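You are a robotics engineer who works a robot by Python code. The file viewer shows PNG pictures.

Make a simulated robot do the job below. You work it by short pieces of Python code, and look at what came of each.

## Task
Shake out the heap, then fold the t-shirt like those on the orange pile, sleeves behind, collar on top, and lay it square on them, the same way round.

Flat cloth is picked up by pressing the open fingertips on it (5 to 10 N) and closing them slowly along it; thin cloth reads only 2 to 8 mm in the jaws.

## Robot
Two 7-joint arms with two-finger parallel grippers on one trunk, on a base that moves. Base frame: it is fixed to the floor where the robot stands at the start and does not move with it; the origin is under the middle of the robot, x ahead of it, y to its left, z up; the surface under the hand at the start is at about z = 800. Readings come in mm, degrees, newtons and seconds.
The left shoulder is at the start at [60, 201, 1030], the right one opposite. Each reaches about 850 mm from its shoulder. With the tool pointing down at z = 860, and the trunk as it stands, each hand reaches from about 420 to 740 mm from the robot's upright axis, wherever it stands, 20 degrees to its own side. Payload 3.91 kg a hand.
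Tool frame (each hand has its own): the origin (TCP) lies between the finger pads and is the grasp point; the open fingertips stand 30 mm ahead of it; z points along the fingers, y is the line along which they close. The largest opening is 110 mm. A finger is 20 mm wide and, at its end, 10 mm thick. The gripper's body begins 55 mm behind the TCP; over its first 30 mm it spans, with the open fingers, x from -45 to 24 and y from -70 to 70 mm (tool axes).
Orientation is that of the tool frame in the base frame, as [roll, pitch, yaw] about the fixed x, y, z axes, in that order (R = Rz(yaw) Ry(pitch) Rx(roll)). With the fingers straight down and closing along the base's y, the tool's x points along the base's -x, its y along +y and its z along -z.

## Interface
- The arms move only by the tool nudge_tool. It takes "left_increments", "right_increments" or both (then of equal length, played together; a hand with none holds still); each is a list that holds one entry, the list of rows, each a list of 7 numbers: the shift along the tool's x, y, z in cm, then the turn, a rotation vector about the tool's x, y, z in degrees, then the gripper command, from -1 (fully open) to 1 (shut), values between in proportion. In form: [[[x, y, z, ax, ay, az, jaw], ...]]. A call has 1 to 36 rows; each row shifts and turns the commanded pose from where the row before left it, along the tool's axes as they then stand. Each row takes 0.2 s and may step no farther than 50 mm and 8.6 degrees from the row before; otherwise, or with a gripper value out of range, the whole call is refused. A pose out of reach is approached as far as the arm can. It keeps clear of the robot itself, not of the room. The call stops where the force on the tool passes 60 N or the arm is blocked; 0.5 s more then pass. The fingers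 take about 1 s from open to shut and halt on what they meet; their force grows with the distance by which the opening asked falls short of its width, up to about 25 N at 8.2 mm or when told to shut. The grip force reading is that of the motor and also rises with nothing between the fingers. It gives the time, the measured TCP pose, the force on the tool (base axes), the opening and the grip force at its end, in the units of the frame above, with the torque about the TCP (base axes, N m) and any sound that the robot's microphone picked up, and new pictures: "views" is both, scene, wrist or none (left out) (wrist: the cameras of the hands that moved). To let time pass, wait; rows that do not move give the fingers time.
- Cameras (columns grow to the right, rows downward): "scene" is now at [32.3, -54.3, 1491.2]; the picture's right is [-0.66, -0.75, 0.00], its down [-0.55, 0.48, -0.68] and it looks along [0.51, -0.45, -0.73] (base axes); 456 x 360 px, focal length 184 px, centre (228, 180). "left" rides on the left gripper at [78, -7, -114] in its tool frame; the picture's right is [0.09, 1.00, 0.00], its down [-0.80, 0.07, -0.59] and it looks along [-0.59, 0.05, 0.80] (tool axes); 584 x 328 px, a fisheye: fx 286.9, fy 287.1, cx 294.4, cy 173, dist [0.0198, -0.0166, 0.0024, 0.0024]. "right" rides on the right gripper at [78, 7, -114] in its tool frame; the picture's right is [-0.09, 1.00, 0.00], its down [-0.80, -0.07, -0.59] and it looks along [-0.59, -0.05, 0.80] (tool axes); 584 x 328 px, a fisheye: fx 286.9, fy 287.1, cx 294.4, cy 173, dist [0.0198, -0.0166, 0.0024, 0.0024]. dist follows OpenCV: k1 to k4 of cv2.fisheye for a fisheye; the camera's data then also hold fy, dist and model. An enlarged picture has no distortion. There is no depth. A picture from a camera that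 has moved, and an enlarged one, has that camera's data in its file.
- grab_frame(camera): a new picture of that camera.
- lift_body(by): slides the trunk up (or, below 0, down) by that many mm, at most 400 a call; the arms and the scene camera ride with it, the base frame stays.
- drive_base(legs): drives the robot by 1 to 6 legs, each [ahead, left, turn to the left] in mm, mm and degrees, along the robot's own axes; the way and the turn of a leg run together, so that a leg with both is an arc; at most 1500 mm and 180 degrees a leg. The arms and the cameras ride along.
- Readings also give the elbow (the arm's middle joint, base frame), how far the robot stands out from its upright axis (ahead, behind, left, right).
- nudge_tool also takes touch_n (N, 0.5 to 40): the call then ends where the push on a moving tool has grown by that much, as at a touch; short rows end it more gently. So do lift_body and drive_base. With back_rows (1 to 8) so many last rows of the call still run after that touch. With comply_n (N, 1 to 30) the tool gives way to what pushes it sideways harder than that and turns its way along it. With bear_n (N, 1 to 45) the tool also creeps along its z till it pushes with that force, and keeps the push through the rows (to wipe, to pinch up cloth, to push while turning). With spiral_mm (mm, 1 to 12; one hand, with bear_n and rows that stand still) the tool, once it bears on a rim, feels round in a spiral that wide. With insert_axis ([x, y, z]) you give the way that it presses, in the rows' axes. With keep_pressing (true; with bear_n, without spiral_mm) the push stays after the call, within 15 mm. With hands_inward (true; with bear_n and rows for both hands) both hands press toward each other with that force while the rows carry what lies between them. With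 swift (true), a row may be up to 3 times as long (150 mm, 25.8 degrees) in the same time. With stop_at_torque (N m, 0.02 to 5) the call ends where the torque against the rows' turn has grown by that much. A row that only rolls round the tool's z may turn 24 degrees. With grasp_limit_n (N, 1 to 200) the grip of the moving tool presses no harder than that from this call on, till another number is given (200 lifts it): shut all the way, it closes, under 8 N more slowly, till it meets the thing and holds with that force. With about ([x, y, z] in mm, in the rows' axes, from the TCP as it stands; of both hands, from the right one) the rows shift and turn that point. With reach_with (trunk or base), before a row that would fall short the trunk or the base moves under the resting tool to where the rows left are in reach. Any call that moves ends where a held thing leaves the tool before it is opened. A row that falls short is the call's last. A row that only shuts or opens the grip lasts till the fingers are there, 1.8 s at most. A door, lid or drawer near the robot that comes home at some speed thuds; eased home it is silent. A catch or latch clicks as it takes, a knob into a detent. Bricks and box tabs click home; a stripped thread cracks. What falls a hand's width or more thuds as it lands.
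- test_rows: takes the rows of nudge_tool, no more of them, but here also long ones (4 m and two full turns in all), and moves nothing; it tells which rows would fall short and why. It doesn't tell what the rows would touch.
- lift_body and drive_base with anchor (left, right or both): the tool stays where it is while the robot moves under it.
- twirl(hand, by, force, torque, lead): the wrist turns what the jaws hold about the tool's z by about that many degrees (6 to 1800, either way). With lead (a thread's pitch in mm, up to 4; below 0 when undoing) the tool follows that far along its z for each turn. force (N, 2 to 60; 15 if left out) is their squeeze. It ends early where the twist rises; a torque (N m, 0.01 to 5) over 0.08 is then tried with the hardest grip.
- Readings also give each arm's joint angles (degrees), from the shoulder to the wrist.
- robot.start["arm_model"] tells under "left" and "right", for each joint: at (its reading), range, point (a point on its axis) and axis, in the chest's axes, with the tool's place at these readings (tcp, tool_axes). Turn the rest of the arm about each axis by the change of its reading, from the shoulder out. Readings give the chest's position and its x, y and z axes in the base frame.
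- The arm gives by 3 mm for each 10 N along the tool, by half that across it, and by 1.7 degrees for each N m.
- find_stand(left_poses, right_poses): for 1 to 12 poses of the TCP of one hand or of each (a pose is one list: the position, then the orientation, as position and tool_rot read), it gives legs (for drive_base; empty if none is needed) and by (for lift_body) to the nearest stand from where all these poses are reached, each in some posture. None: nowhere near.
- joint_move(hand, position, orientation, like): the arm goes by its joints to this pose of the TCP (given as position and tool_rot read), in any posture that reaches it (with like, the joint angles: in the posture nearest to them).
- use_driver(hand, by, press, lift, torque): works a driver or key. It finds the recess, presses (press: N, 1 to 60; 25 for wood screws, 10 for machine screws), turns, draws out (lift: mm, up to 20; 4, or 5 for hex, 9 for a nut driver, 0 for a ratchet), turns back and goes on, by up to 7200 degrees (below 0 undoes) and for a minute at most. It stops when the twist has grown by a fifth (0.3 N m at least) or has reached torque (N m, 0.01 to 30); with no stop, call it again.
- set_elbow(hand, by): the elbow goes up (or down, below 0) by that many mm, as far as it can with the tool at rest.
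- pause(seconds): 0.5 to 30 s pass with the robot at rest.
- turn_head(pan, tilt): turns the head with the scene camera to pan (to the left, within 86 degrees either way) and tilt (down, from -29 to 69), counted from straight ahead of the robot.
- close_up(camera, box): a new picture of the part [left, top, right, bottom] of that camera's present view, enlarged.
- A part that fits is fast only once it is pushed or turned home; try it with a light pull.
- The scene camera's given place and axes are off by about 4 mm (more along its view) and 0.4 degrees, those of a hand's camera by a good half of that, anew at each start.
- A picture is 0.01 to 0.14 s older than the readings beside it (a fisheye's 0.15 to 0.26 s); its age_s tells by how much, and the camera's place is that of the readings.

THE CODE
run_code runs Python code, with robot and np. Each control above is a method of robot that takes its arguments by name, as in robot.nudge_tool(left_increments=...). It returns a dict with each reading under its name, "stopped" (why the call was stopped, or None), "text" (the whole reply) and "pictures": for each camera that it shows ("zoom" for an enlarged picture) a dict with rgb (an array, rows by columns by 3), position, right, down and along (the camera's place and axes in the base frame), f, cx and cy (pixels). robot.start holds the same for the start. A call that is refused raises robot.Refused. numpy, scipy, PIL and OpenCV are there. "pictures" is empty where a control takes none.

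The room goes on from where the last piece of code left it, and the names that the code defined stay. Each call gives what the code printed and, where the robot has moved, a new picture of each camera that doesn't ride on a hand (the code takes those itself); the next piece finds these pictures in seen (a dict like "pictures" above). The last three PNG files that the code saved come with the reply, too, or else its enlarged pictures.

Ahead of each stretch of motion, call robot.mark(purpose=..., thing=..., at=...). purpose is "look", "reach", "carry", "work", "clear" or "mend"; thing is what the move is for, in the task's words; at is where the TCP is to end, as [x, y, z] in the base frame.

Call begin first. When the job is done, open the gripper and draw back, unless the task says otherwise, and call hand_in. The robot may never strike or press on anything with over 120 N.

Request:
begin()

```text
The code runs in /workdir/runs/start0.
t: 0.0
left_position: [373.2, -56.1, 1127.3]
left_tool_rot: [179.9, 0.0, 180.0]
left_force: [0.0, 0.0, 0.0]
left_moment: [0.0, 0.0, 0.0]
left_opening: 110.0
left_gripper_force: 0.0
left_joint angles: [-50.2, 29.9, -3.6, 78.1, -11.8, 87.0, 49.0]
left_elbow: [168.0, 180.0, 1349.0]
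right_position: [292.3, -419.1, 1093.2]
right_tool_rot: [179.9, -0.1, -180.0]
right_force: [0.0, 0.0, 0.0]
right_moment: [0.0, 0.0, 0.0]
right_opening: 110.0
right_gripper_force: 0.1
right_joint angles: [28.5, -9.4, 2.3, 100.5, -17.8, 80.3, -24.4]
right_elbow: [11.0, -291.0, 1352.0]
trunk travel left (down, up): [-474.0, 116.0]
robot x, y, heading: [2.1, -0.6, 0.1]
stands out: [430.0, 290.0, 300.0, 490.0]
chest position: [1.1, -1.0, 1029.5]
chest axes: [[1.0, 0.0, -0.0011], [0.0, 1.0, 0.001], [0.0011, -0.001, 1.0]]
head pan, tilt: [-41.0, 47.1]
at 0 s; pictures: scene
```

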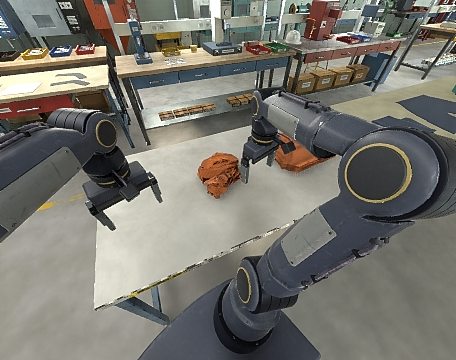

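```python
import numpy as np
from PIL import Image
print(robot.start.keys())
print({k:v for k,v in robot.start['pictures']['scene'].items() if k!='rgb'})
print(robot.start['arm_model'])
def save(p,name,scale=1):
    im=Image.fromarray(p['rgb'])
    if scale!=1: im=im.resize((int(im.width*scale),int(im.height*scale)),Image.LANCZOS)
    im.save(name)
L=robot.grab_frame(camera='left')['pictures']['left']
R=robot.grab_frame(camera='right')['pictures']['right']
Z=robot.close_up(camera='scene',box=[170,100,350,240])['pictures']['zoom']
save(L,'l.png',2);save(R,'r.png',2);save(Z,'z.png')
for p in (L,R,Z): print({k:v for k,v in p.items() if k!='rgb'},p['rgb'].shape)
```

```text
dict_keys(['stopped', 'text', 't', 'left_position', 'left_tool_rot', 'left_force', 'left_moment', 'left_opening', 'left_gripper_force', 'left_joint angles', 'left_elbow', 'right_position', 'right_tool_rot', 'right_force', 'right_moment', 'right_opening', 'right_gripper_force', 'right_joint angles', 'right_elbow', 'trunk travel left (down, up)', 'robot x, y, heading', 'stands out', 'chest position', 'chest axes', 'head pan, tilt', 'pictures', 'arm_model'])
{'position': array([  32.3,  -54.3, 1491.2]), 'right': array([-0.656 , -0.7547,  0.    ]), 'down': array([-0.5532,  0.4809, -0.6802]), 'along': array([ 0.5133, -0.4462, -0.7331]), 'f': 183.8, 'cx': 228.0, 'cy': 180.0, 'age_s': 0.052}
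{'left': {'at': [-50.24, 29.9, -3.6, 78.1, -11.8, 87.0, 49.05], 'range': [[-129.0, 129.0], [-84.0, 118.0], [-147.0, 147.0], [2.0, 152.0], [-164.0, 164.0], [-115.0, 115.0], [-172.0, 172.0]], 'point': [[59.1, 147.1, -151.0], [58.9, 202.4, 0.1], [91.1, 196.2, 96.0], [166.3, 181.6, 319.9], [231.7, 106.2, 314.8], [370.5, -53.8, 303.9], [370.6, -53.8, 233.9]], 'axis': [[-0.001, 0.3438, 0.939], [0.769, 0.6006, -0.2191], [-0.3178, 0.0617, -0.9462], [0.7326, 0.6495, -0.2037], [-0.6546, 0.7543, 0.0511], [0.7553, 0.6554, 0.0006], [-0.0013, 0.0006, 1.0]], 'slides': [False, False, False, False, False, False, False], 'tcp': [370.8, -53.9, 98.9], 'tool_axes': [[-1.0, 0.0, -0.0013], [0.0, 1.0, -0.0006], [0.0013, -0.0006, -1.0]]}, 'right': {'at': [28.46, -9.45, 2.31, 100.55, -17.8, 80.27, -24.42], 'range': [[-129.0, 129.0], [-84.0, 118.0], [-147.0, 147.0], [2.0, 152.0], [-164.0, 164.0], [-115.0, 115.0], [-172.0, 172.0]], 'point': [[59.1, -145.4, -150.8], [58.9, -200.4, 0.5], [44.2, -227.2, 97.2], [9.8, -289.6, 322.8], [99.4, -330.3, 306.0], [289.8, -416.9, 270.3], [289.8, -416.9, 200.3]], 'axis': [[0.001, 0.342, -0.9397], [0.4762, 0.8261, 0.3012], [-0.1453, -0.2638, 0.9536], [0.4408, 0.8456, 0.3011], [0.8974, -0.408, -0.1681], [0.4139, 0.9103, -0.0002], [0.0008, -0.0005, -1.0]], 'slides': [False, False, False, False, False, False, False], 'tcp': [289.9, -417.0, 65.3], 'tool_axes': [[-1.0, 0.0005, -0.0008], [0.0005, 1.0, -0.0005], [0.0008, -0.0005, -1.0]]}}
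{'position': array([ 296.1,  -62.8, 1241.4]), 'right': array([-8.660e-02,  9.962e-01,  5.000e-04]), 'down': array([0.8009, 0.0693, 0.5948]), 'along': array([ 0.5925,  0.0519, -0.804 ]), 'f': 286.9, 'cx': 294.4, 'cy': 173.0, 'fy': 287.1, 'dist': array([ 0.0198, -0.0166,  0.0024,  0.0024]), 'model': 'fisheye', 'age_s': 0.185} (328, 584, 3)
{'position': array([ 215. , -412.3, 1207.4]), 'right': array([8.98e-02, 9.96e-01, 6.00e-04]), 'down': array([ 0.8011, -0.0725,  0.5942]), 'along': array([ 0.5918, -0.0528, -0.8044]), 'f': 286.9, 'cx': 294.4, 'cy': 173.0, 'fy': 287.1, 'dist': array([ 0.0198, -0.0166,  0.0024,  0.0024]), 'model': 'fisheye', 'age_s': 0.159} (328, 584, 3)
{'position': array([  32.3,  -54.3, 1491.2]), 'right': array([-0.656 , -0.7547,  0.    ]), 'down': array([-0.5532,  0.4809, -0.6802]), 'along': array([ 0.5133, -0.4462, -0.7331]), 'f': 465.7, 'cx': 146.9, 'cy': 205.3, 'age_s': 0.052} (360, 456, 3)
at 0 s; pictures: l.png, r.png, z.png
```

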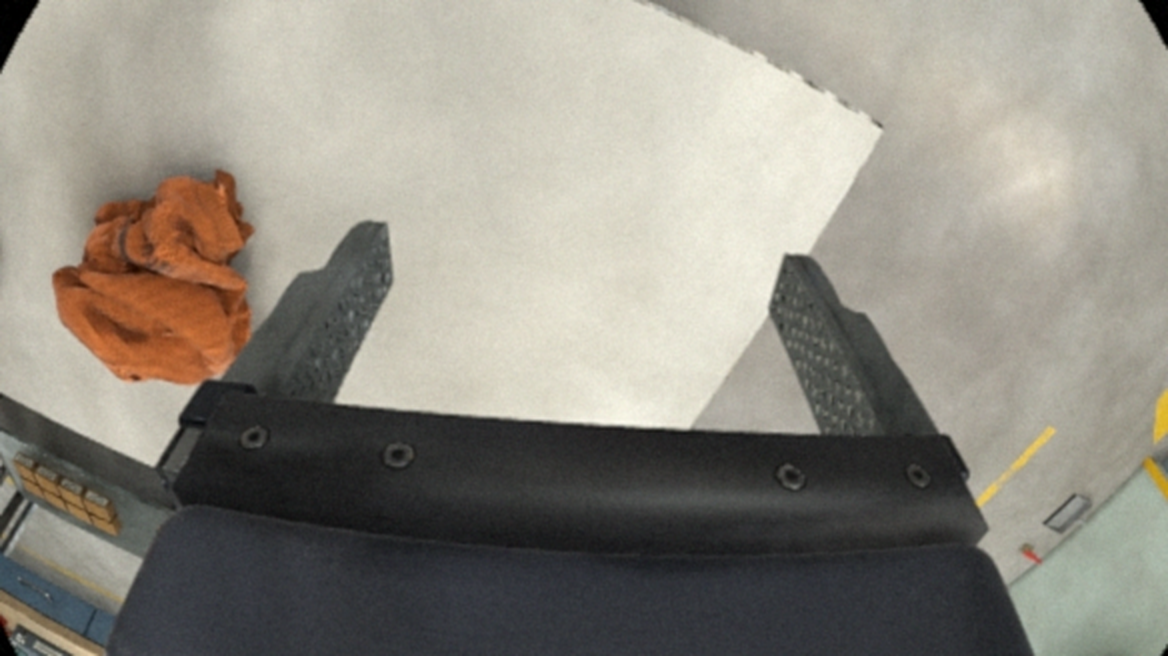

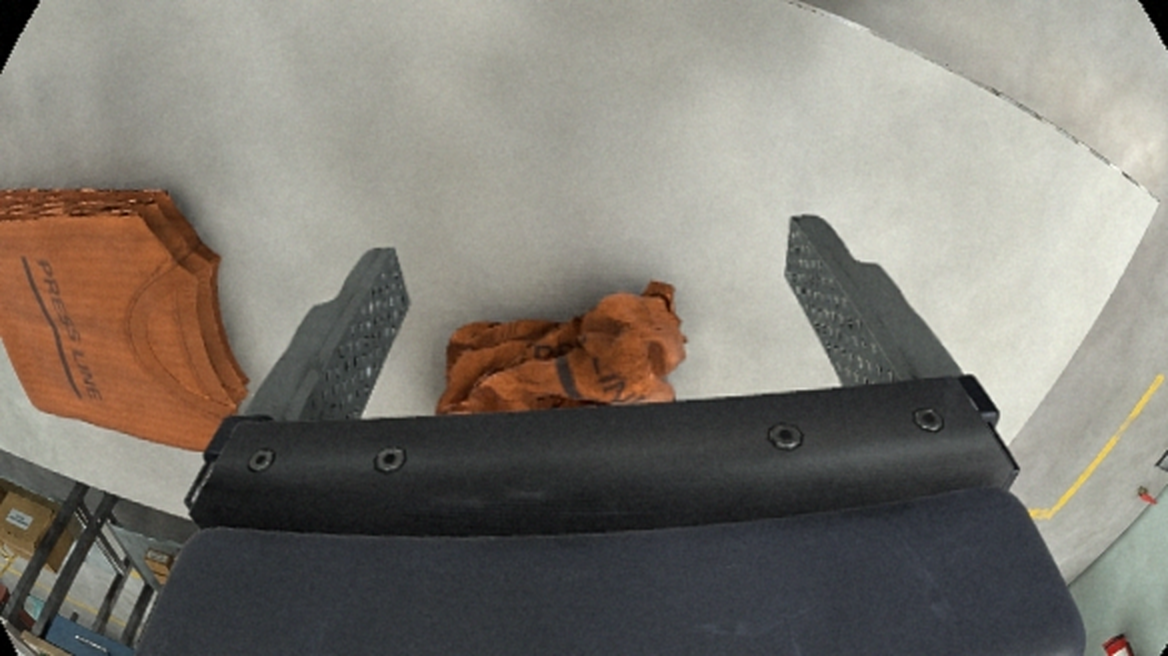

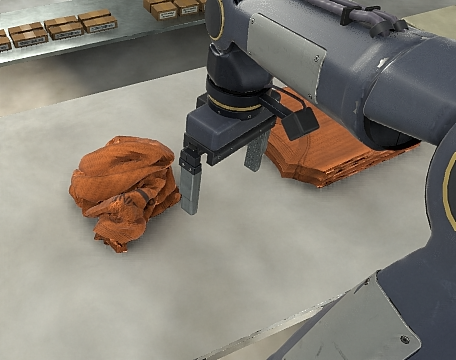

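```python
import cv2
from scipy.spatial.transform import Rotation as Rot
def proj(p,P):
    P=np.asarray(P,float); d=P-p['position']
    x=d@p['right'];y=d@p['down'];z=d@p['along']
    if p.get('model')=='fisheye':
        r=np.hypot(x,y);th=np.arctan2(r,z);k=p['dist']
        thd=th*(1+k[0]*th**2+k[1]*th**4+k[2]*th**6+k[3]*th**8)
        s=thd/np.maximum(r,1e-9)
        u=p['f']*x*s+p['cx'];v=p['fy']*y*s+p['cy']
        u=np.where(th>1.35,-1e4,u)
    else:
        zz=np.where(z>1,z,1e-3)
        u=p['f']*x/zz+p['cx'];v=p['f']*y/zz+p['cy']
    return np.stack([u,v],-1)
def ray(p,u,v):
    if p.get('model')=='fisheye':
        a=(u-p['cx'])/p['f'];b=(v-p['cy'])/p['fy'];thd=np.hypot(a,b);k=p['dist'];th=thd
        for i in range(20): th=thd/(1+k[0]*th**2+k[1]*th**4+k[2]*th**6+k[3]*th**8)
        d=(np.sin(th)*a/max(thd,1e-9))*p['right']+(np.sin(th)*b/max(thd,1e-9))*p['down']+np.cos(th)*p['along']
    else:
        d=(u-p['cx'])/p['f']*p['right']+(v-p['cy'])/p['f']*p['down']+p['along']
    return d/np.linalg.norm(d)
def hit(p,u,v,z=800):
    d=ray(p,u,v);return p['position']+d*(z-p['position'][2])/d[2]
def tri(obs):
    A=np.zeros((3,3));b=np.zeros(3)
    for p,u,v in obs:
        d=ray(p,u,v);M=np.eye(3)-np.outer(d,d);A+=M;b+=M@p['position']
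    X=np.linalg.solve(A,b)
    return X,[round(float(np.linalg.norm(np.cross(X-p['position'],ray(p,u,v)))),1) for p,u,v in obs]
def ortho(p,xr,yr,z=800,res=1.5,grid=100):
    xs=np.arange(xr[1],xr[0],-res);ys=np.arange(yr[1],yr[0],-res)
    X,Y=np.meshgrid(xs,ys,indexing='ij')
    uv=proj(p,np.stack([X,Y,np.full_like(X,z)],-1)).astype(np.float32)
    im=cv2.remap(p['rgb'],uv[...,0],uv[...,1],cv2.INTER_CUBIC)
    im=np.ascontiguousarray(im)
    if grid:
        ov=im.copy()
        for x in range(int(np.ceil(xr[0]/grid))*grid,int(xr[1])+1,grid):
            r=int(round((xr[1]-x)/res));cv2.line(ov,(0,r),(im.shape[1],r),(0,255,255),1);cv2.putText(im,str(x),(2,r-2),0,0.4,(0,0,255),1);cv2.putText(ov,str(x),(2,r-2),0,0.4,(0,0,255),1)
        for y in range(int(np.ceil(yr[0]/grid))*grid,int(yr[1])+1,grid):
            c=int(round((yr[1]-y)/res));cv2.line(ov,(c,0),(c,im.shape[0]),(0,255,255),1);cv2.putText(im,str(y),(c+2,12),0,0.4,(0,0,255),1);cv2.putText(ov,str(y),(c+2,12),0,0.4,(0,0,255),1)
        im=cv2.addWeighted(im,0.7,ov,0.3,0)
    return im
def sv(im,n): Image.fromarray(im).save(n)
S0=robot.grab_frame(camera='scene')['pictures']['scene']
sv(ortho(S0,(-400,1200),(-1500,400),res=2),'o1.png')
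sv(ortho(R,(-400,1200),(-1500,400),res=2),'o2.png')
sv(ortho(L,(-400,1200),(-1500,400),res=2),'o3.png')
```

```text
at 0 s; pictures: o1.png, o2.png, o3.png
```

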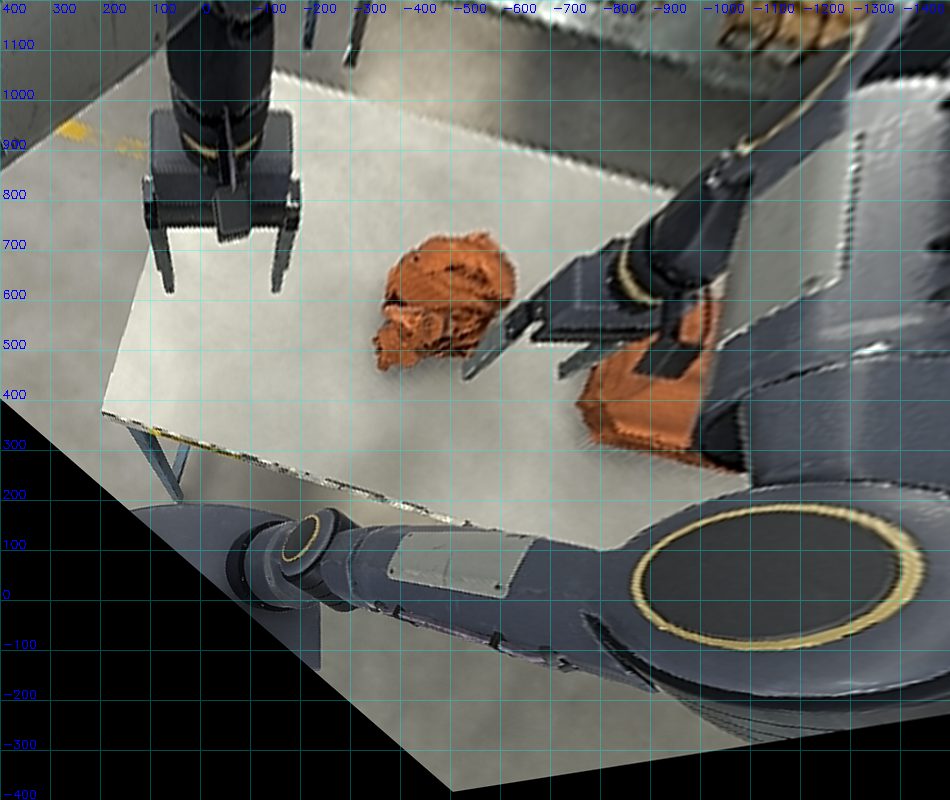

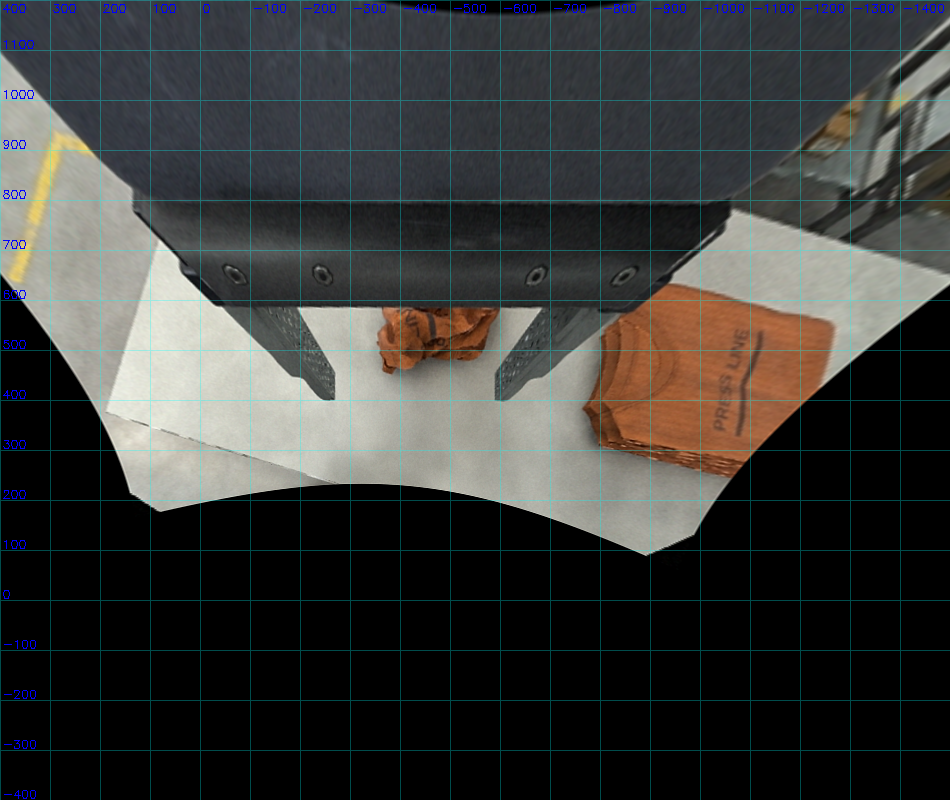

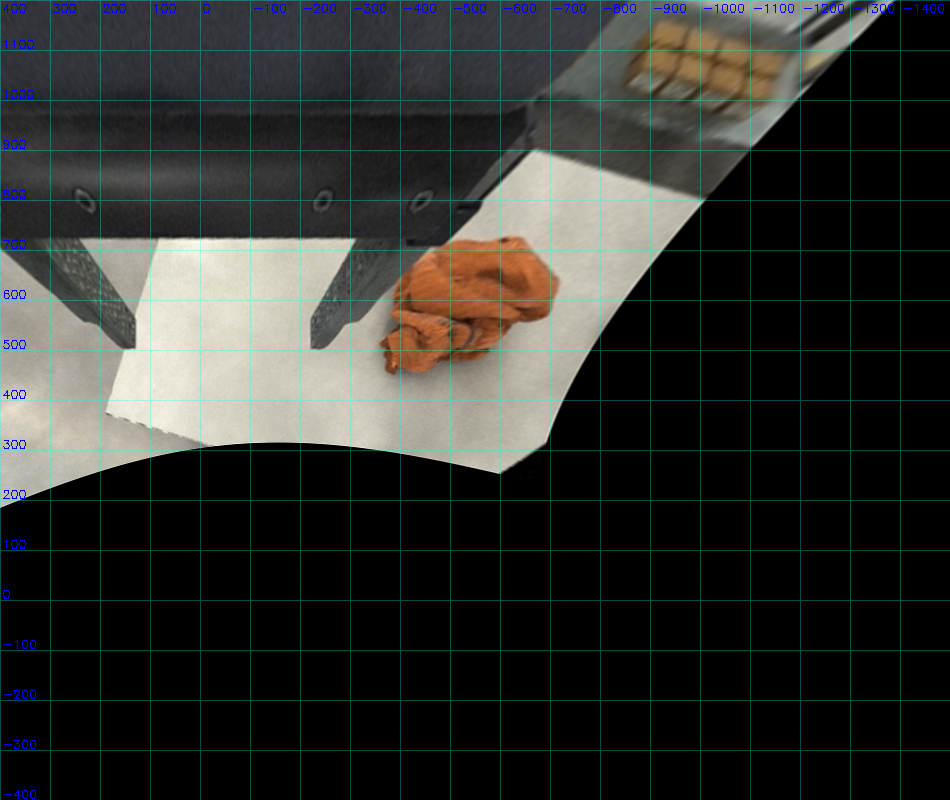

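```python
def zoom(cam,box): return robot.close_up(camera=cam,box=box)['pictures']['zoom']
Z1=zoom('right',[0,70,150,240]);Z2=zoom('scene',[190,145,250,205]);Z3=zoom('left',[10,70,150,200])
save(Z1,'z1.png',2);save(Z2,'z2.png',2);save(Z3,'z3.png',2)
print(Z1['rgb'].shape,Z2['rgb'].shape)
```

```text
(584, 584, 3) (360, 456, 3)
at 0 s; pictures: z1.png, z2.png, z3.png
```

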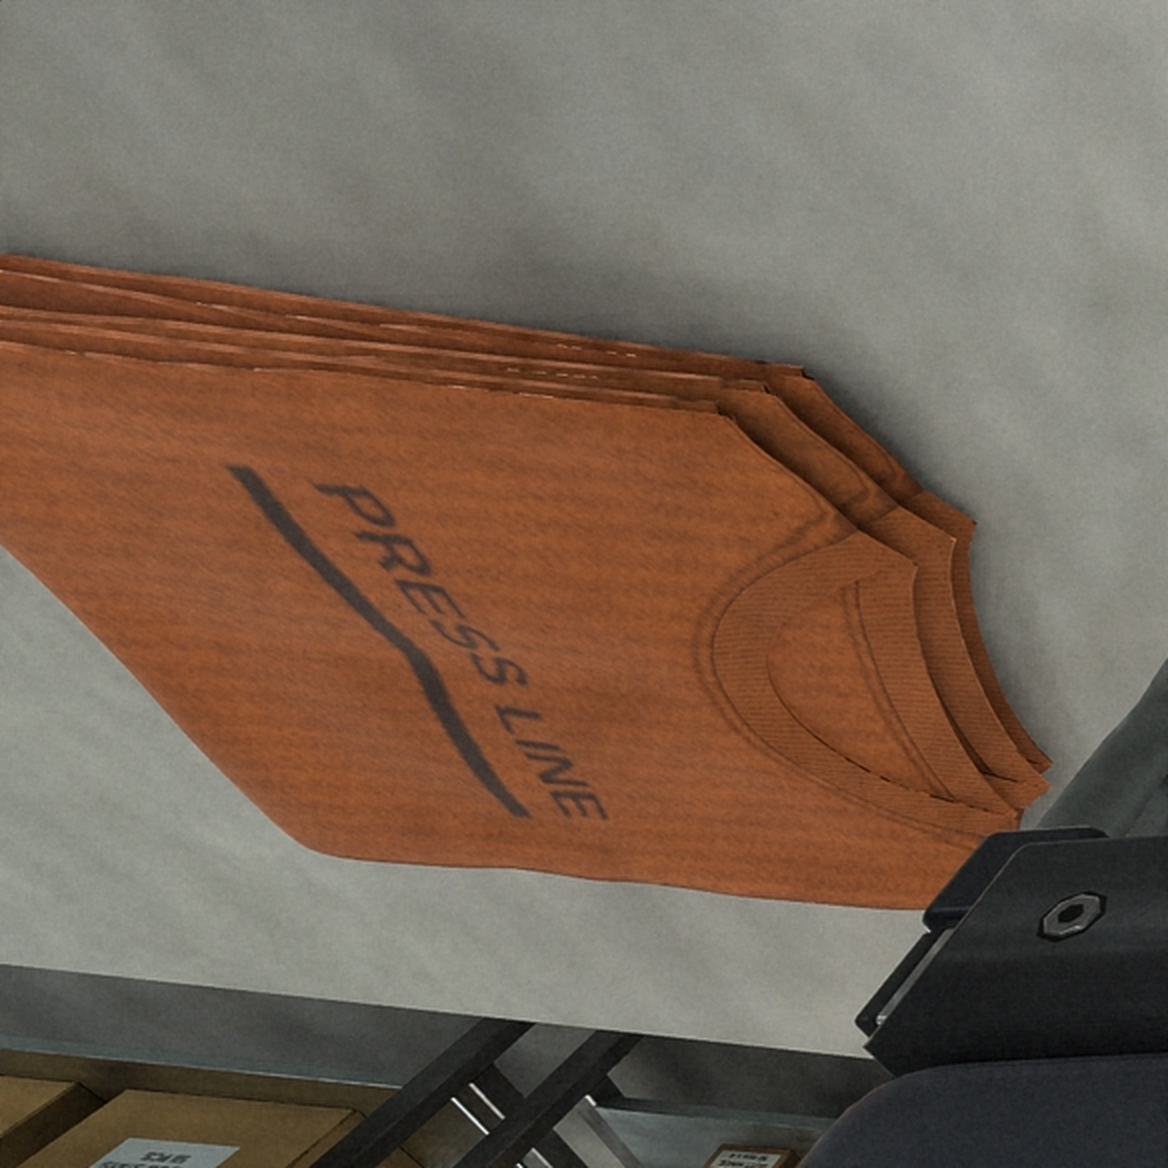

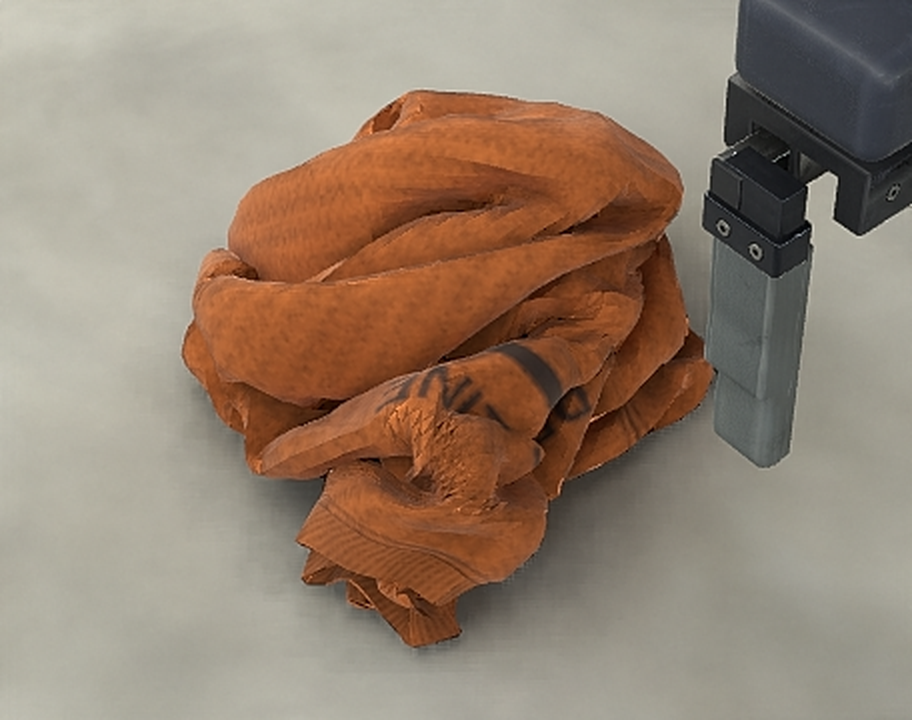

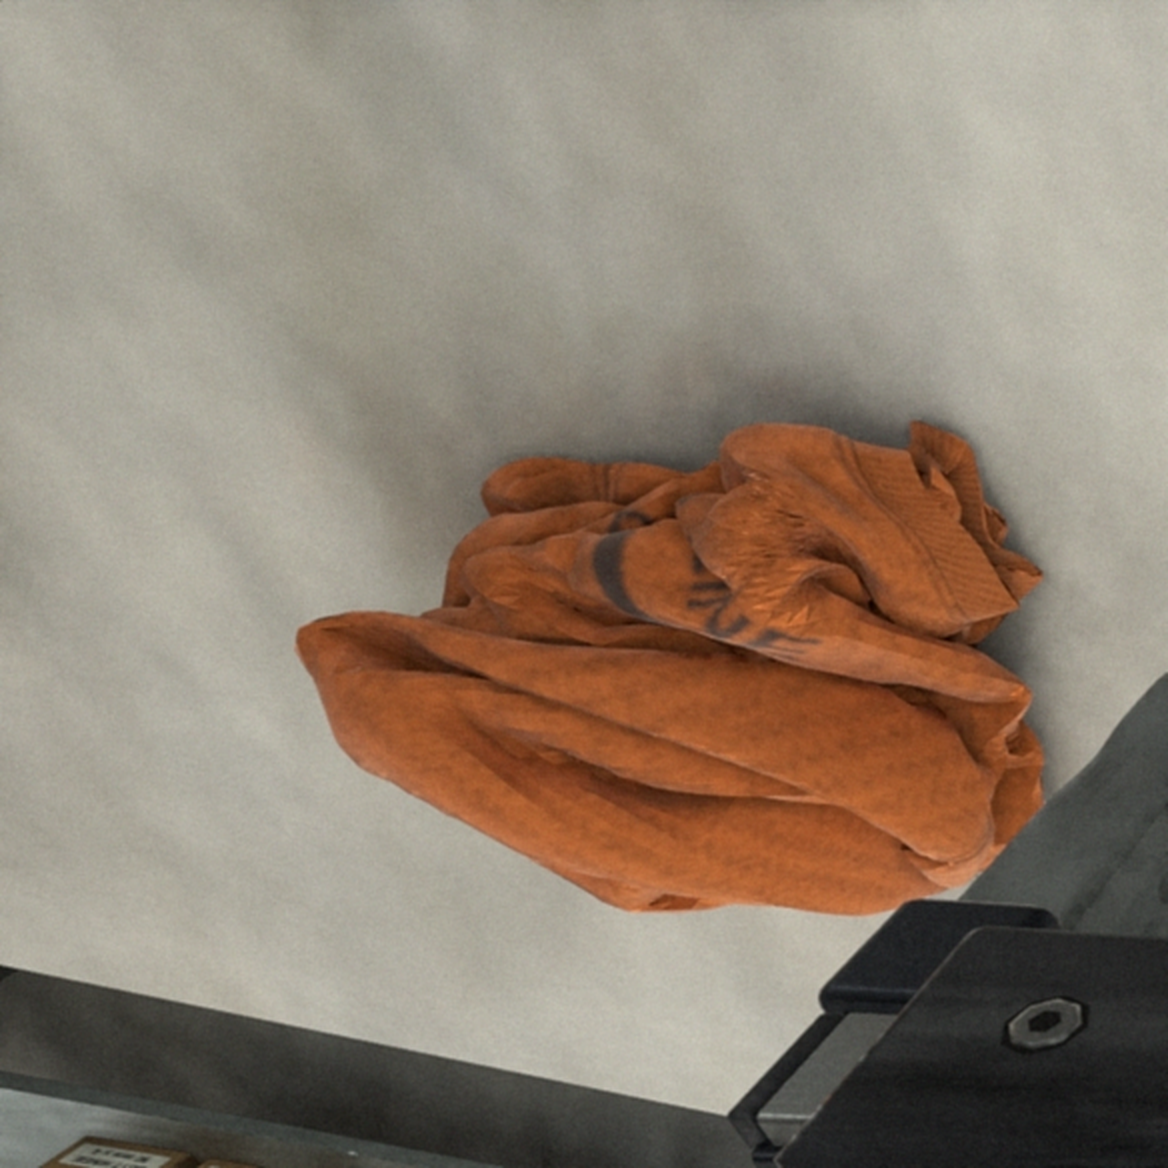

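```python
print('corner',tri([(L,883/2,126/2),(R,1158/2,202/2),(S0,94,308.5)]))
for p,u,v in [(L,883/2,126/2),(L,640/2,0),(L,695/2,427/2),(R,1158/2,202/2),(R,795/2,1),(R,1012/2,443/2),(Z3,0,968/2),(Z3,730/2,1115/2),(Z1,0,965/2),(Z1,868/2,1058/2),(S0,94,308.5),(S0,295,222)]:
    print(hit(p,u,v).round())
Z4=zoom('scene',[265,125,335,180]);save(Z4,'z4.png',2)
Z5=zoom('right',[260,120,360,210]);save(Z5,'z5.png',2)
```

```text
corner (array([378.18592599, 196.04249255, 795.03444281]), [4.6, 2.1, 3.5])
[373. 190. 800.]
[309. -24. 800.]
[721.  90. 800.]
[378. 188. 800.]
[ 234. -271.  800.]
[719.  91. 800.]
[  805. -1007.   800.]
[ 903. -662.  800.]
[  633. -1572.   800.]
[  785. -1066.   800.]
[378. 197. 800.]
[ 147. -530.  800.]
at 0 s; pictures: z4.png, z5.png
```

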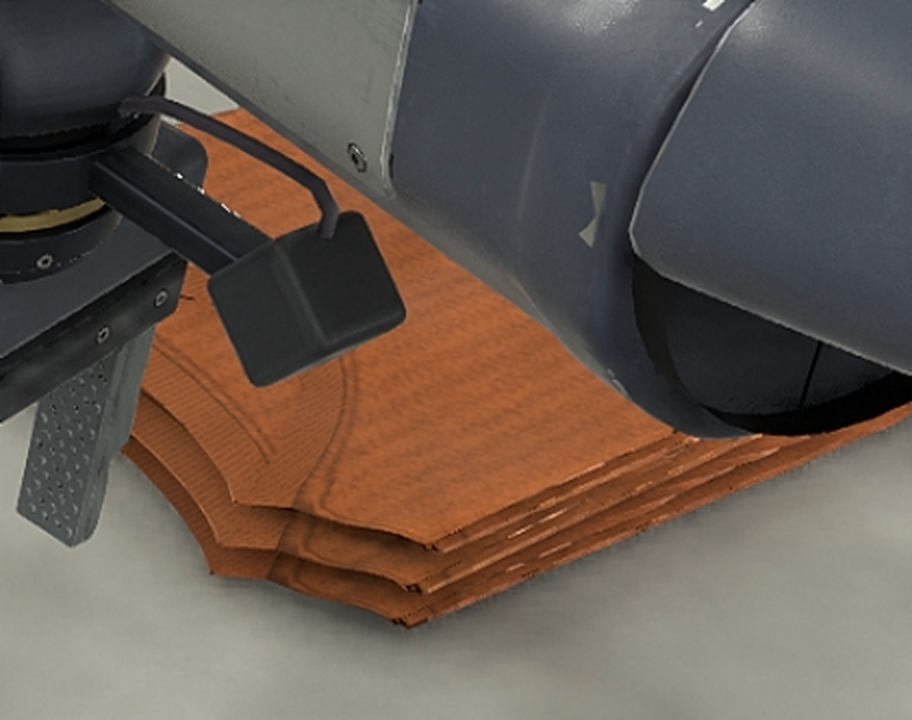

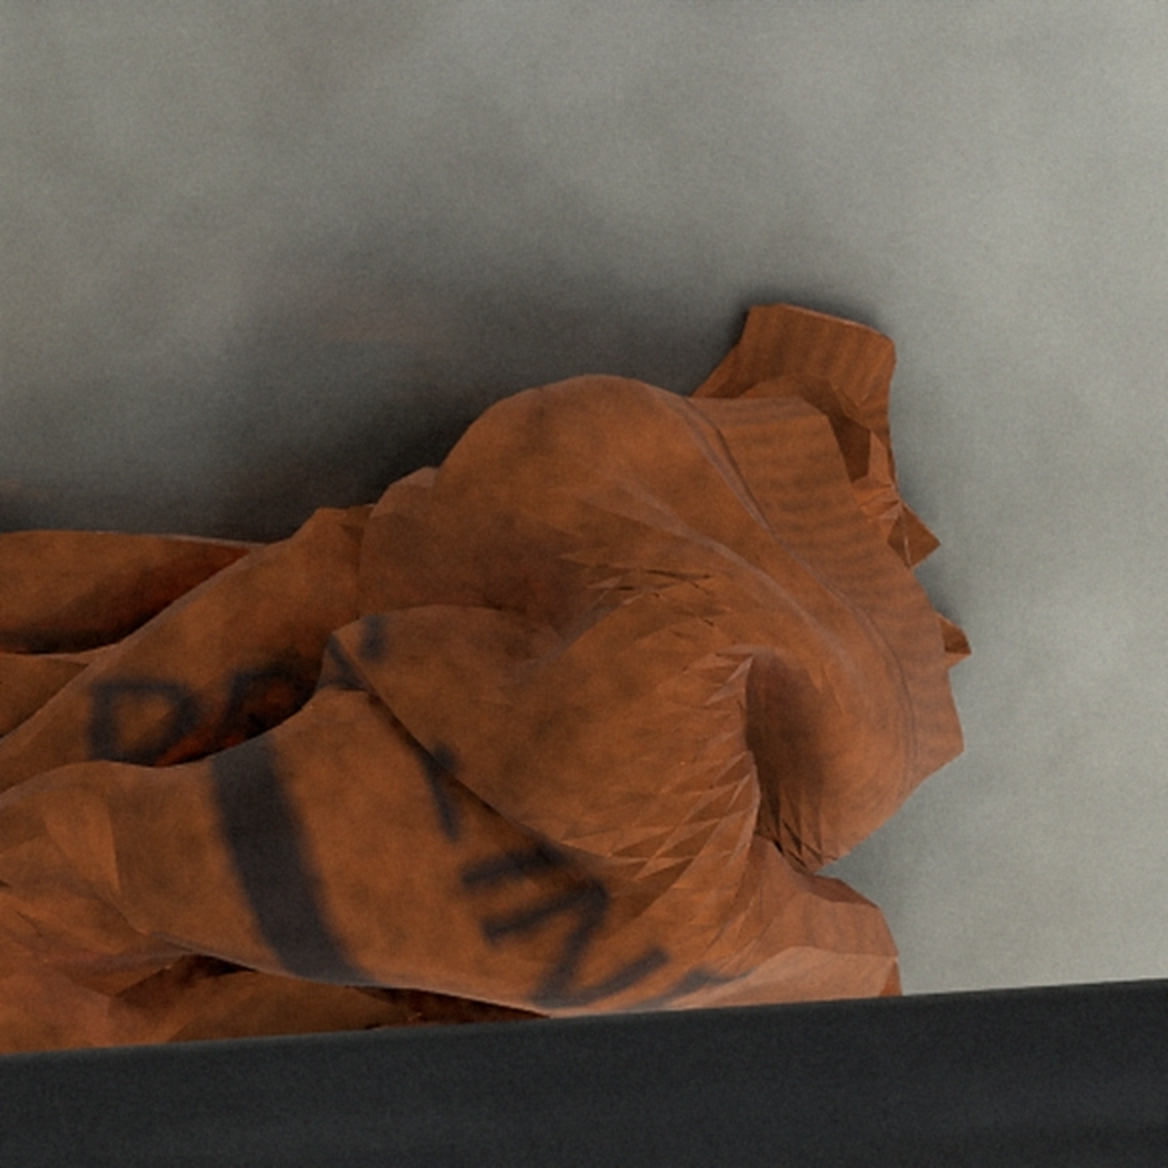

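```python
TH=np.radians(-17.0)
EX=np.array([np.cos(TH),np.sin(TH),0]);EY=np.array([-np.sin(TH),np.cos(TH),0]);EZ=np.array([0,0,1.])
O=np.array([376.,190.,0])
RT=np.stack([EX,EY,EZ],1)
def T(P): return (np.asarray(P,float)-O)@RT      # base -> table (x depth from near edge, y left; left end at y=0)
def B(P): return np.asarray(P,float)@RT.T+O
for nm,a,b in [('top sh',(720,413),(436,549)),('top neck',(917,567),(235,503)),('mid neck',(955,540),(220,546)),('bot neck',(975,521),(211,574)),('bot sh',(805,368),(410,628))]:
    X,e=tri([(Z1,a[0]/2,a[1]/2),(Z4,b[0]/2,b[1]/2)]);print(nm,T(X).round(),e)
for nm,a,b,c in [('ribA',(296,542),(1018,607),(963,750)),('ribB',(418,647),(912,420),(893,345)),('ribC',(462,634),None,(750,305)),('ribD',(302,580),(1043,573),(970,652))]:
    ob=[(Z2,a[0]/2,a[1]/2),(Z5,c[0]/2,c[1]/2)]+([(Z3,b[0]/2,b[1]/2)] if b else [])
    X,e=tri(ob);print(nm,T(X).round(),e)
for p,u,v in [(L,883/2,126/2),(L,640/2,0),(L,695/2,427/2),(R,795/2,1),(Z3,0,968/2),(Z3,730/2,1115/2),(Z1,0,965/2),(Z1,868/2,1058/2),(S0,295,222)]:
    print(T(hit(p,u,v)).round())
def toT(p):
    q=dict(p);q['position']=T(p['position'])
    for k in('right','down','along'):q[k]=np.asarray(p[k])@RT
    return q
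def orthoT(p,xr,yr,z=800,res=1.5,grid=100): return ortho(toT(p),xr,yr,z,res,grid)
sv(orthoT(R,(100,650),(-1450,-850),z=835,res=0.7,grid=50),'o1.png')
sv(orthoT(Z2,(250,650),(-800,-400),z=830,res=0.5,grid=50),'o2.png')
print(T([2,0,0]))
```

```text
top sh [ 219. -941.  859.] [6.2, 6.2]
top neck [ 348. -966.  762.] [5.5, 5.5]
mid neck [ 333. -948.  755.] [5.4, 5.4]
bot neck [ 322. -938.  751.] [6.1, 6.1]
bot sh [ 222. -948.  808.] [5.7, 5.7]
ribA [ 297. -476.  819.] [7.6, 2.7, 5.3]
ribB [ 227. -506.  824.] [13.3, 5.6, 8.8]
ribC [ 251. -521.  782.] [0.1, 0.1]
ribD [ 289. -475.  803.] [7.4, 3.1, 5.1]
[ -2.  -1. 800.]
[  -2. -225.  800.]
[359.   6. 800.]
[  -1. -482.  800.]
[  760. -1019.   800.]
[ 753. -661.  800.]
[  761. -1610.   800.]
[  758. -1082.   800.]
[  -8. -755.  800.]
[-302.10735483 -291.0449212     0.        ]
at 0 s; pictures: o1.png, o2.png
```

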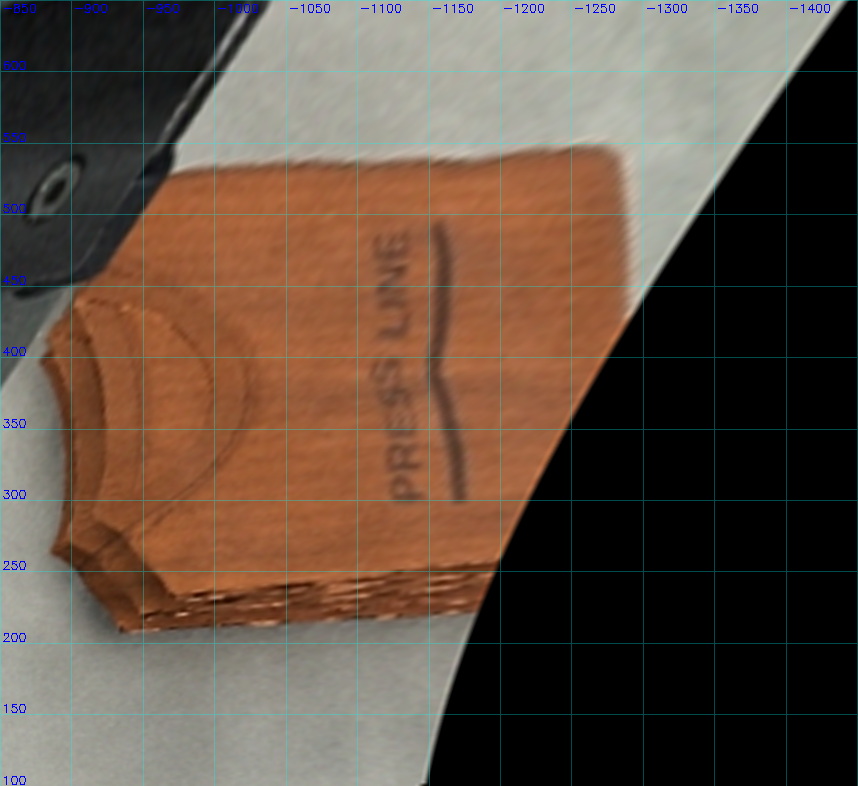

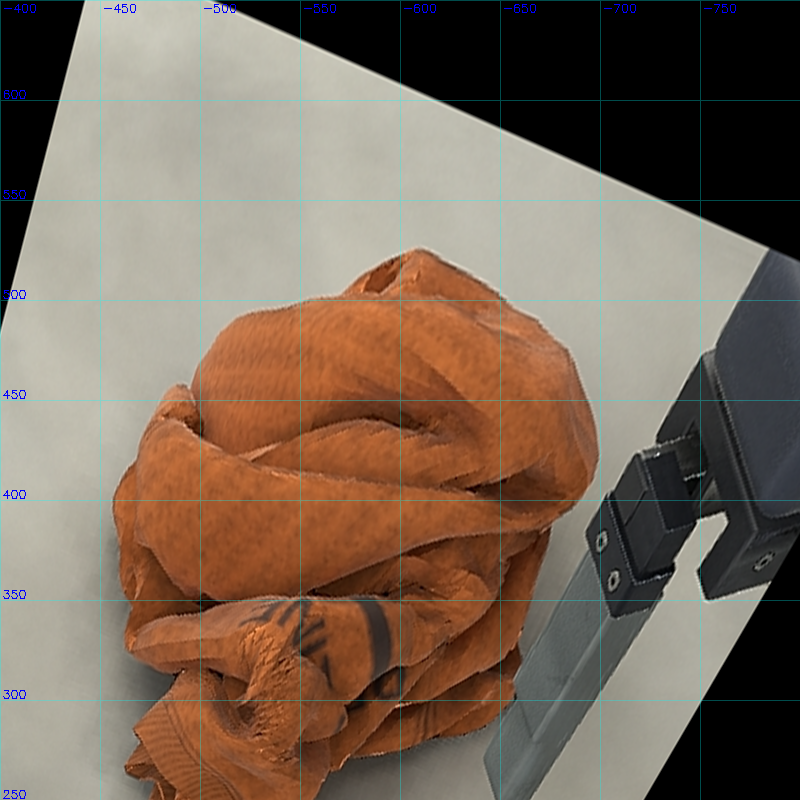

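```python
ST=dict(robot.start)
def upd(r):
    for k,v in r.items():
        if k not in('pictures',): ST[k]=v
    return r
def pose(h):
    return T(ST[h+'_position']), RT.T@Rot.from_euler('xyz',ST[h+'_tool_rot'],degrees=True).as_matrix()
def basepose():
    x,y,h=ST['robot x, y, heading'];p=T([x,y,0]);return np.array([p[0],p[1],h-np.degrees(TH)])
def rep(r=None):
    if r is not None: print('stopped:',r.get('stopped'),'t',r.get('t'))
    for h in('left','right'):
        p,Rm=pose(h)
        print(h,p.round(1),'z',Rm[:,2].round(2),'x',Rm[:,0].round(2),'F',(np.array(ST[h+'_force'])@RT).round(1),'open',ST[h+'_opening'],'gf',ST[h+'_gripper_force'],'q',np.round(ST[h+'_joint angles']).astype(int).tolist())
    print('base',basepose().round(1),'chest z',ST['chest position'][2])
def mark(purpose,thing,atT): robot.mark(purpose=purpose,thing=thing,at=[float(v) for v in B(atT).round()])
mark('reach','heap (t-shirt)',[255,-495,900])
r=upd(robot.drive_base(legs=[[-46,-152,-17.1]]));print(r['text']);rep(r)
r=upd(robot.turn_head(pan=0,tilt=55));print(r['text'])
```

```text
t: 2.0
left_position: [271.8, -305.8, 1127.1]
left_tool_rot: [179.9, -0.1, 162.8]
left_force: [-0.5, 0.4, 0.0]
left_moment: [-0.05, -0.06, 0.0]
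left_opening: 110.0
left_gripper_force: 0.0
left_joint angles: [-50.2, 30.0, -3.6, 78.0, -11.8, 87.1, 49.1]
left_elbow: [145.0, -20.0, 1349.0]
right_position: [87.3, -628.4, 1093.2]
right_tool_rot: [179.8, -0.2, 162.8]
right_force: [0.2, 0.0, 0.0]
right_moment: [0.0, 0.02, -0.01]
right_opening: 110.0
right_gripper_force: 0.0
right_joint angles: [28.5, -9.4, 2.3, 100.5, -17.8, 80.4, -24.4]
right_elbow: [-143.0, -423.0, 1352.0]
trunk travel left (down, up): [-474.0, 116.0]
robot x, y, heading: [-71.4, -140.8, -17.0]
stands out: [430.0, 290.0, 300.0, 490.0]
chest position: [-67.4, -143.0, 1029.5]
chest axes: [[0.9553, -0.2956, -0.0011], [0.2956, 0.9553, 0.0009], [0.0008, -0.0012, 1.0]]
head pan, tilt: [-41.0, 47.1]
stopped: None t 2.0
left [  45.3 -504.6 1127.1] z [-0.  0. -1.] x [-1.  0.  0.] F [-0.6  0.2  0. ] open 110.0 gf 0.0 q [-50, 30, -4, 78, -12, 87, 49]
right [ -36.8 -867.  1093.2] z [-0.  0. -1.] x [-1.  0.  0.] F [0.2 0.1 0. ] open 110.0 gf 0.0 q [28, -9, 2, 100, -18, 80, -24]
base [-331.1 -447.2    0. ] chest z 1029.5
t: 3.4
left_position: [271.9, -305.5, 1127.1]
left_tool_rot: [179.9, -0.1, 162.8]
left_force: [-0.3, 0.4, 0.0]
left_moment: [-0.05, -0.04, 0.01]
left_opening: 110.0
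left_gripper_force: 0.1
left_joint angles: [-50.2, 29.9, -3.6, 78.1, -11.8, 87.1, 49.0]
left_elbow: [146.0, -19.0, 1349.0]
right_position: [87.4, -628.3, 1093.3]
right_tool_rot: [179.9, -0.1, 162.8]
right_force: [0.1, 0.0, -0.2]
right_moment: [0.01, 0.01, 0.0]
right_opening: 110.0
right_gripper_force: 0.1
right_joint angles: [28.4, -9.4, 2.3, 100.5, -17.8, 80.4, -24.4]
right_elbow: [-143.0, -423.0, 1352.0]
trunk travel left (down, up): [-474.0, 116.0]
robot x, y, heading: [-71.3, -140.7, -17.0]
stands out: [430.0, 290.0, 300.0, 490.0]
chest position: [-67.3, -142.9, 1029.5]
chest axes: [[0.9554, -0.2954, -0.0011], [0.2954, 0.9554, 0.001], [0.0007, -0.0012, 1.0]]
head pan, tilt: [-0.1, 55.0]
at 3 s; pictures: scene
```

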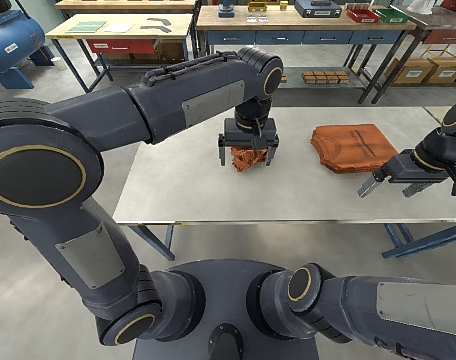

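```python
def grab(c): return robot.grab_frame(camera=c)['pictures'][c]
S1=grab('scene');print(T(S1['position']))
ZP=zoom('scene',[300,110,410,190]);save(ZP,'z1.png',2)
L1=grab('left');R1=grab('right')
sv(np.vstack([L1['rgb'],R1['rgb']]),'lr.png')
save(S1,'s.png',2.5)
```

```text
[-283.28182103 -448.73099946 1480.7       ]
at 3 s; pictures: z1.png, lr.png, s.png
```

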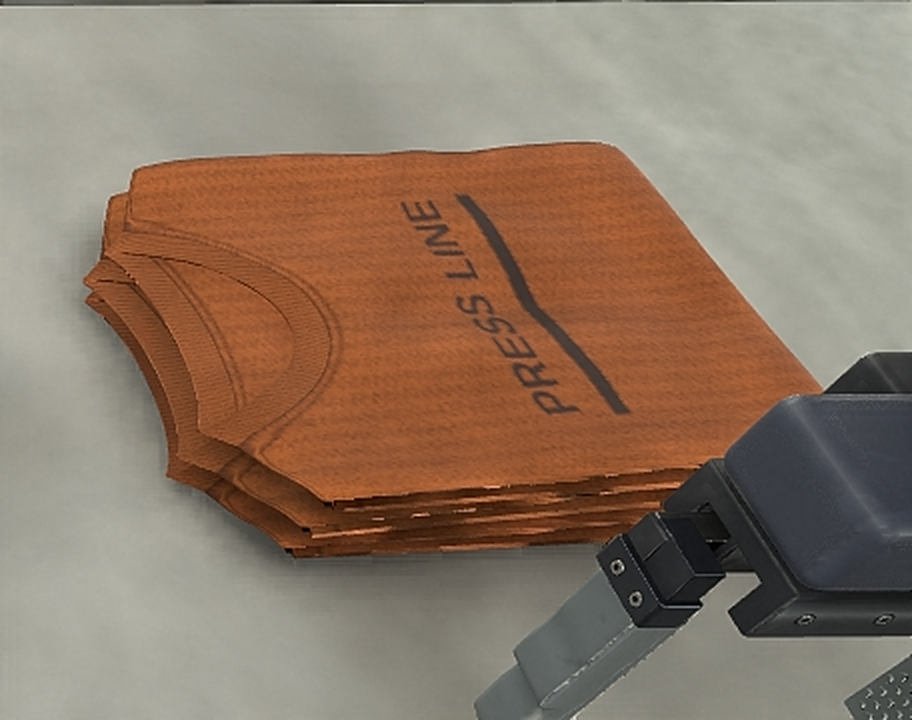

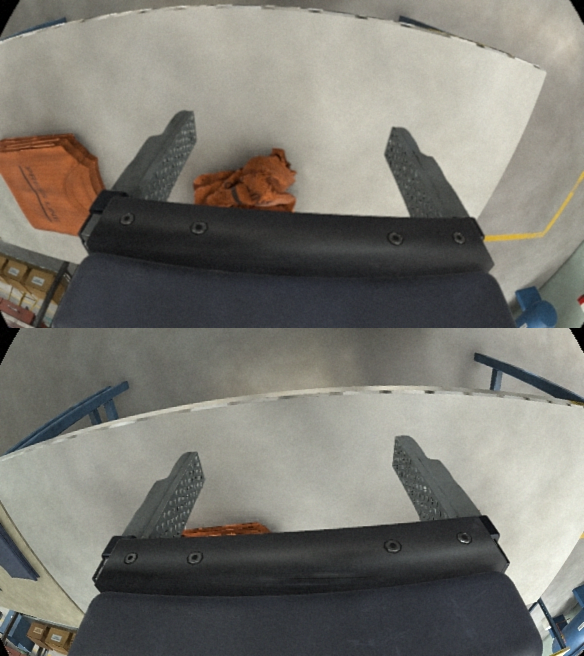

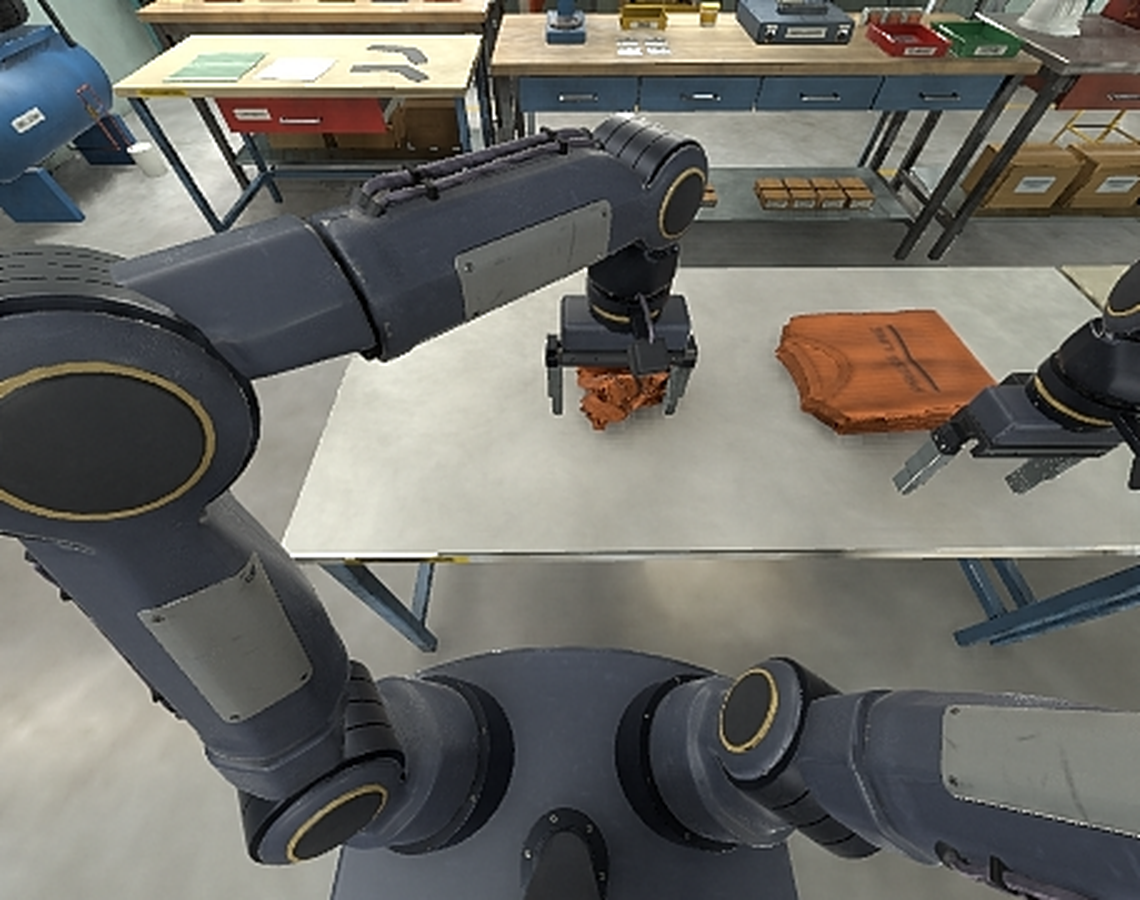

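```python
for nm,a,b in [('top sh',(720,413),(331,503)),('top neck',(917,567),(199,431)),('bot neck',(975,521),(167,476)),('bot sh',(805,368),(293,556)),('bar near',(228,466),(628,412)),('bar far',(515,815),(457,196)),('far corner',(325,853),(608,144))]:
    X,e=tri([(Z1,a[0]/2,a[1]/2),(ZP,b[0]/2,b[1]/2)]);print(nm,T(X).round(),e)
sv(orthoT(ZP,(150,600),(-1350,-850),z=845,res=0.6,grid=50),'o1.png')
ZH=zoom('left',[180,120,310,220]);save(ZH,'z2.png',1.5)
print(T(hit(S1,570/2.5,648/2.5,879)),T(hit(S1,335/2.5,895/2.5,879)),T(hit(S1,283/2.5,550/2.5,800)),T(hit(S1,1100/2.5,548/2.5,800)),T(hit(S1,1058/2.5,268/2.5,800)))
print(T(hit(S1,430/2.5,650/2.5,0)),T(hit(S1,960/2.5,643/2.5,0)))
AM=robot.start['arm_model']
def fk(h,q):
    m=AM[h];Rm=np.eye(3);t=np.zeros(3);pts=[];axs=[]
    for i in range(7):
        a=np.array(m['axis'][i]);a/=np.linalg.norm(a);p=np.array(m['point'][i])
        pts.append(Rm@p+t);axs.append(Rm@a)
        Ri=Rot.from_rotvec(a*np.radians(q[i]-m['at'][i])).as_matrix()
        t=t+Rm@(p-Ri@p);Rm=Rm@Ri
    return Rm@np.array(m['tcp'])+t,Rm@np.array(m['tool_axes']).T,np.array(pts),np.array(axs)
print(fk('left',[0]*7)[2].round(),fk('left',[0]*7)[0].round(),fk('left',[0]*7)[1].round(2))
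print(fk('right',[0]*7)[2].round(),fk('right',[0]*7)[0].round(),fk('right',[0]*7)[1].round(2))
```

```text
top sh [ 210. -931.  872.] [4.7, 4.7]
top neck [ 267. -885.  864.] [5.4, 5.4]
bot neck [ 267. -885.  824.] [5.6, 5.6]
bot sh [ 210. -935.  825.] [5.0, 5.0]
bar near [  257. -1094.   887.] [3.3, 3.3]
bar far [  382. -1033.   922.] [1.0, 1.0]
far corner [  465. -1174.   892.] [1.4, 1.4]
[-159.38314122 -448.83654866  879.        ] [-378.86141408 -223.67419825  879.        ] [  3.63321935   0.86240711 800.        ] [-4.70342592e-01 -1.28219801e+03  8.00000000e+02] [  738.83510853 -1670.88318134   800.        ]
[ 18.31653522 -26.84164102   0.        ] [   29.24438121 -1633.36090162     0.        ]
[[  59.  147. -151.]
 [  59.  202.    0.]
 [  59.  237.   95.]
 [  59.  319.  317.]
 [  58.  353.  411.]
 [  58.  426.  611.]
 [  58.  450.  676.]] [ 58. 496. 803.] [[ 1.    0.   -0.  ]
 [ 0.    0.94  0.34]
 [ 0.   -0.34  0.94]]
[[  59. -145. -151.]
 [  59. -200.    0.]
 [  59. -235.   96.]
 [  59. -316.  318.]
 [  59. -350.  412.]
 [  58. -423.  611.]
 [  58. -447.  677.]] [  58. -493.  804.] [[ 1.   -0.   -0.  ]
 [ 0.    0.94 -0.34]
 [ 0.    0.34  0.94]]
at 3 s; pictures: o1.png, z2.png
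```

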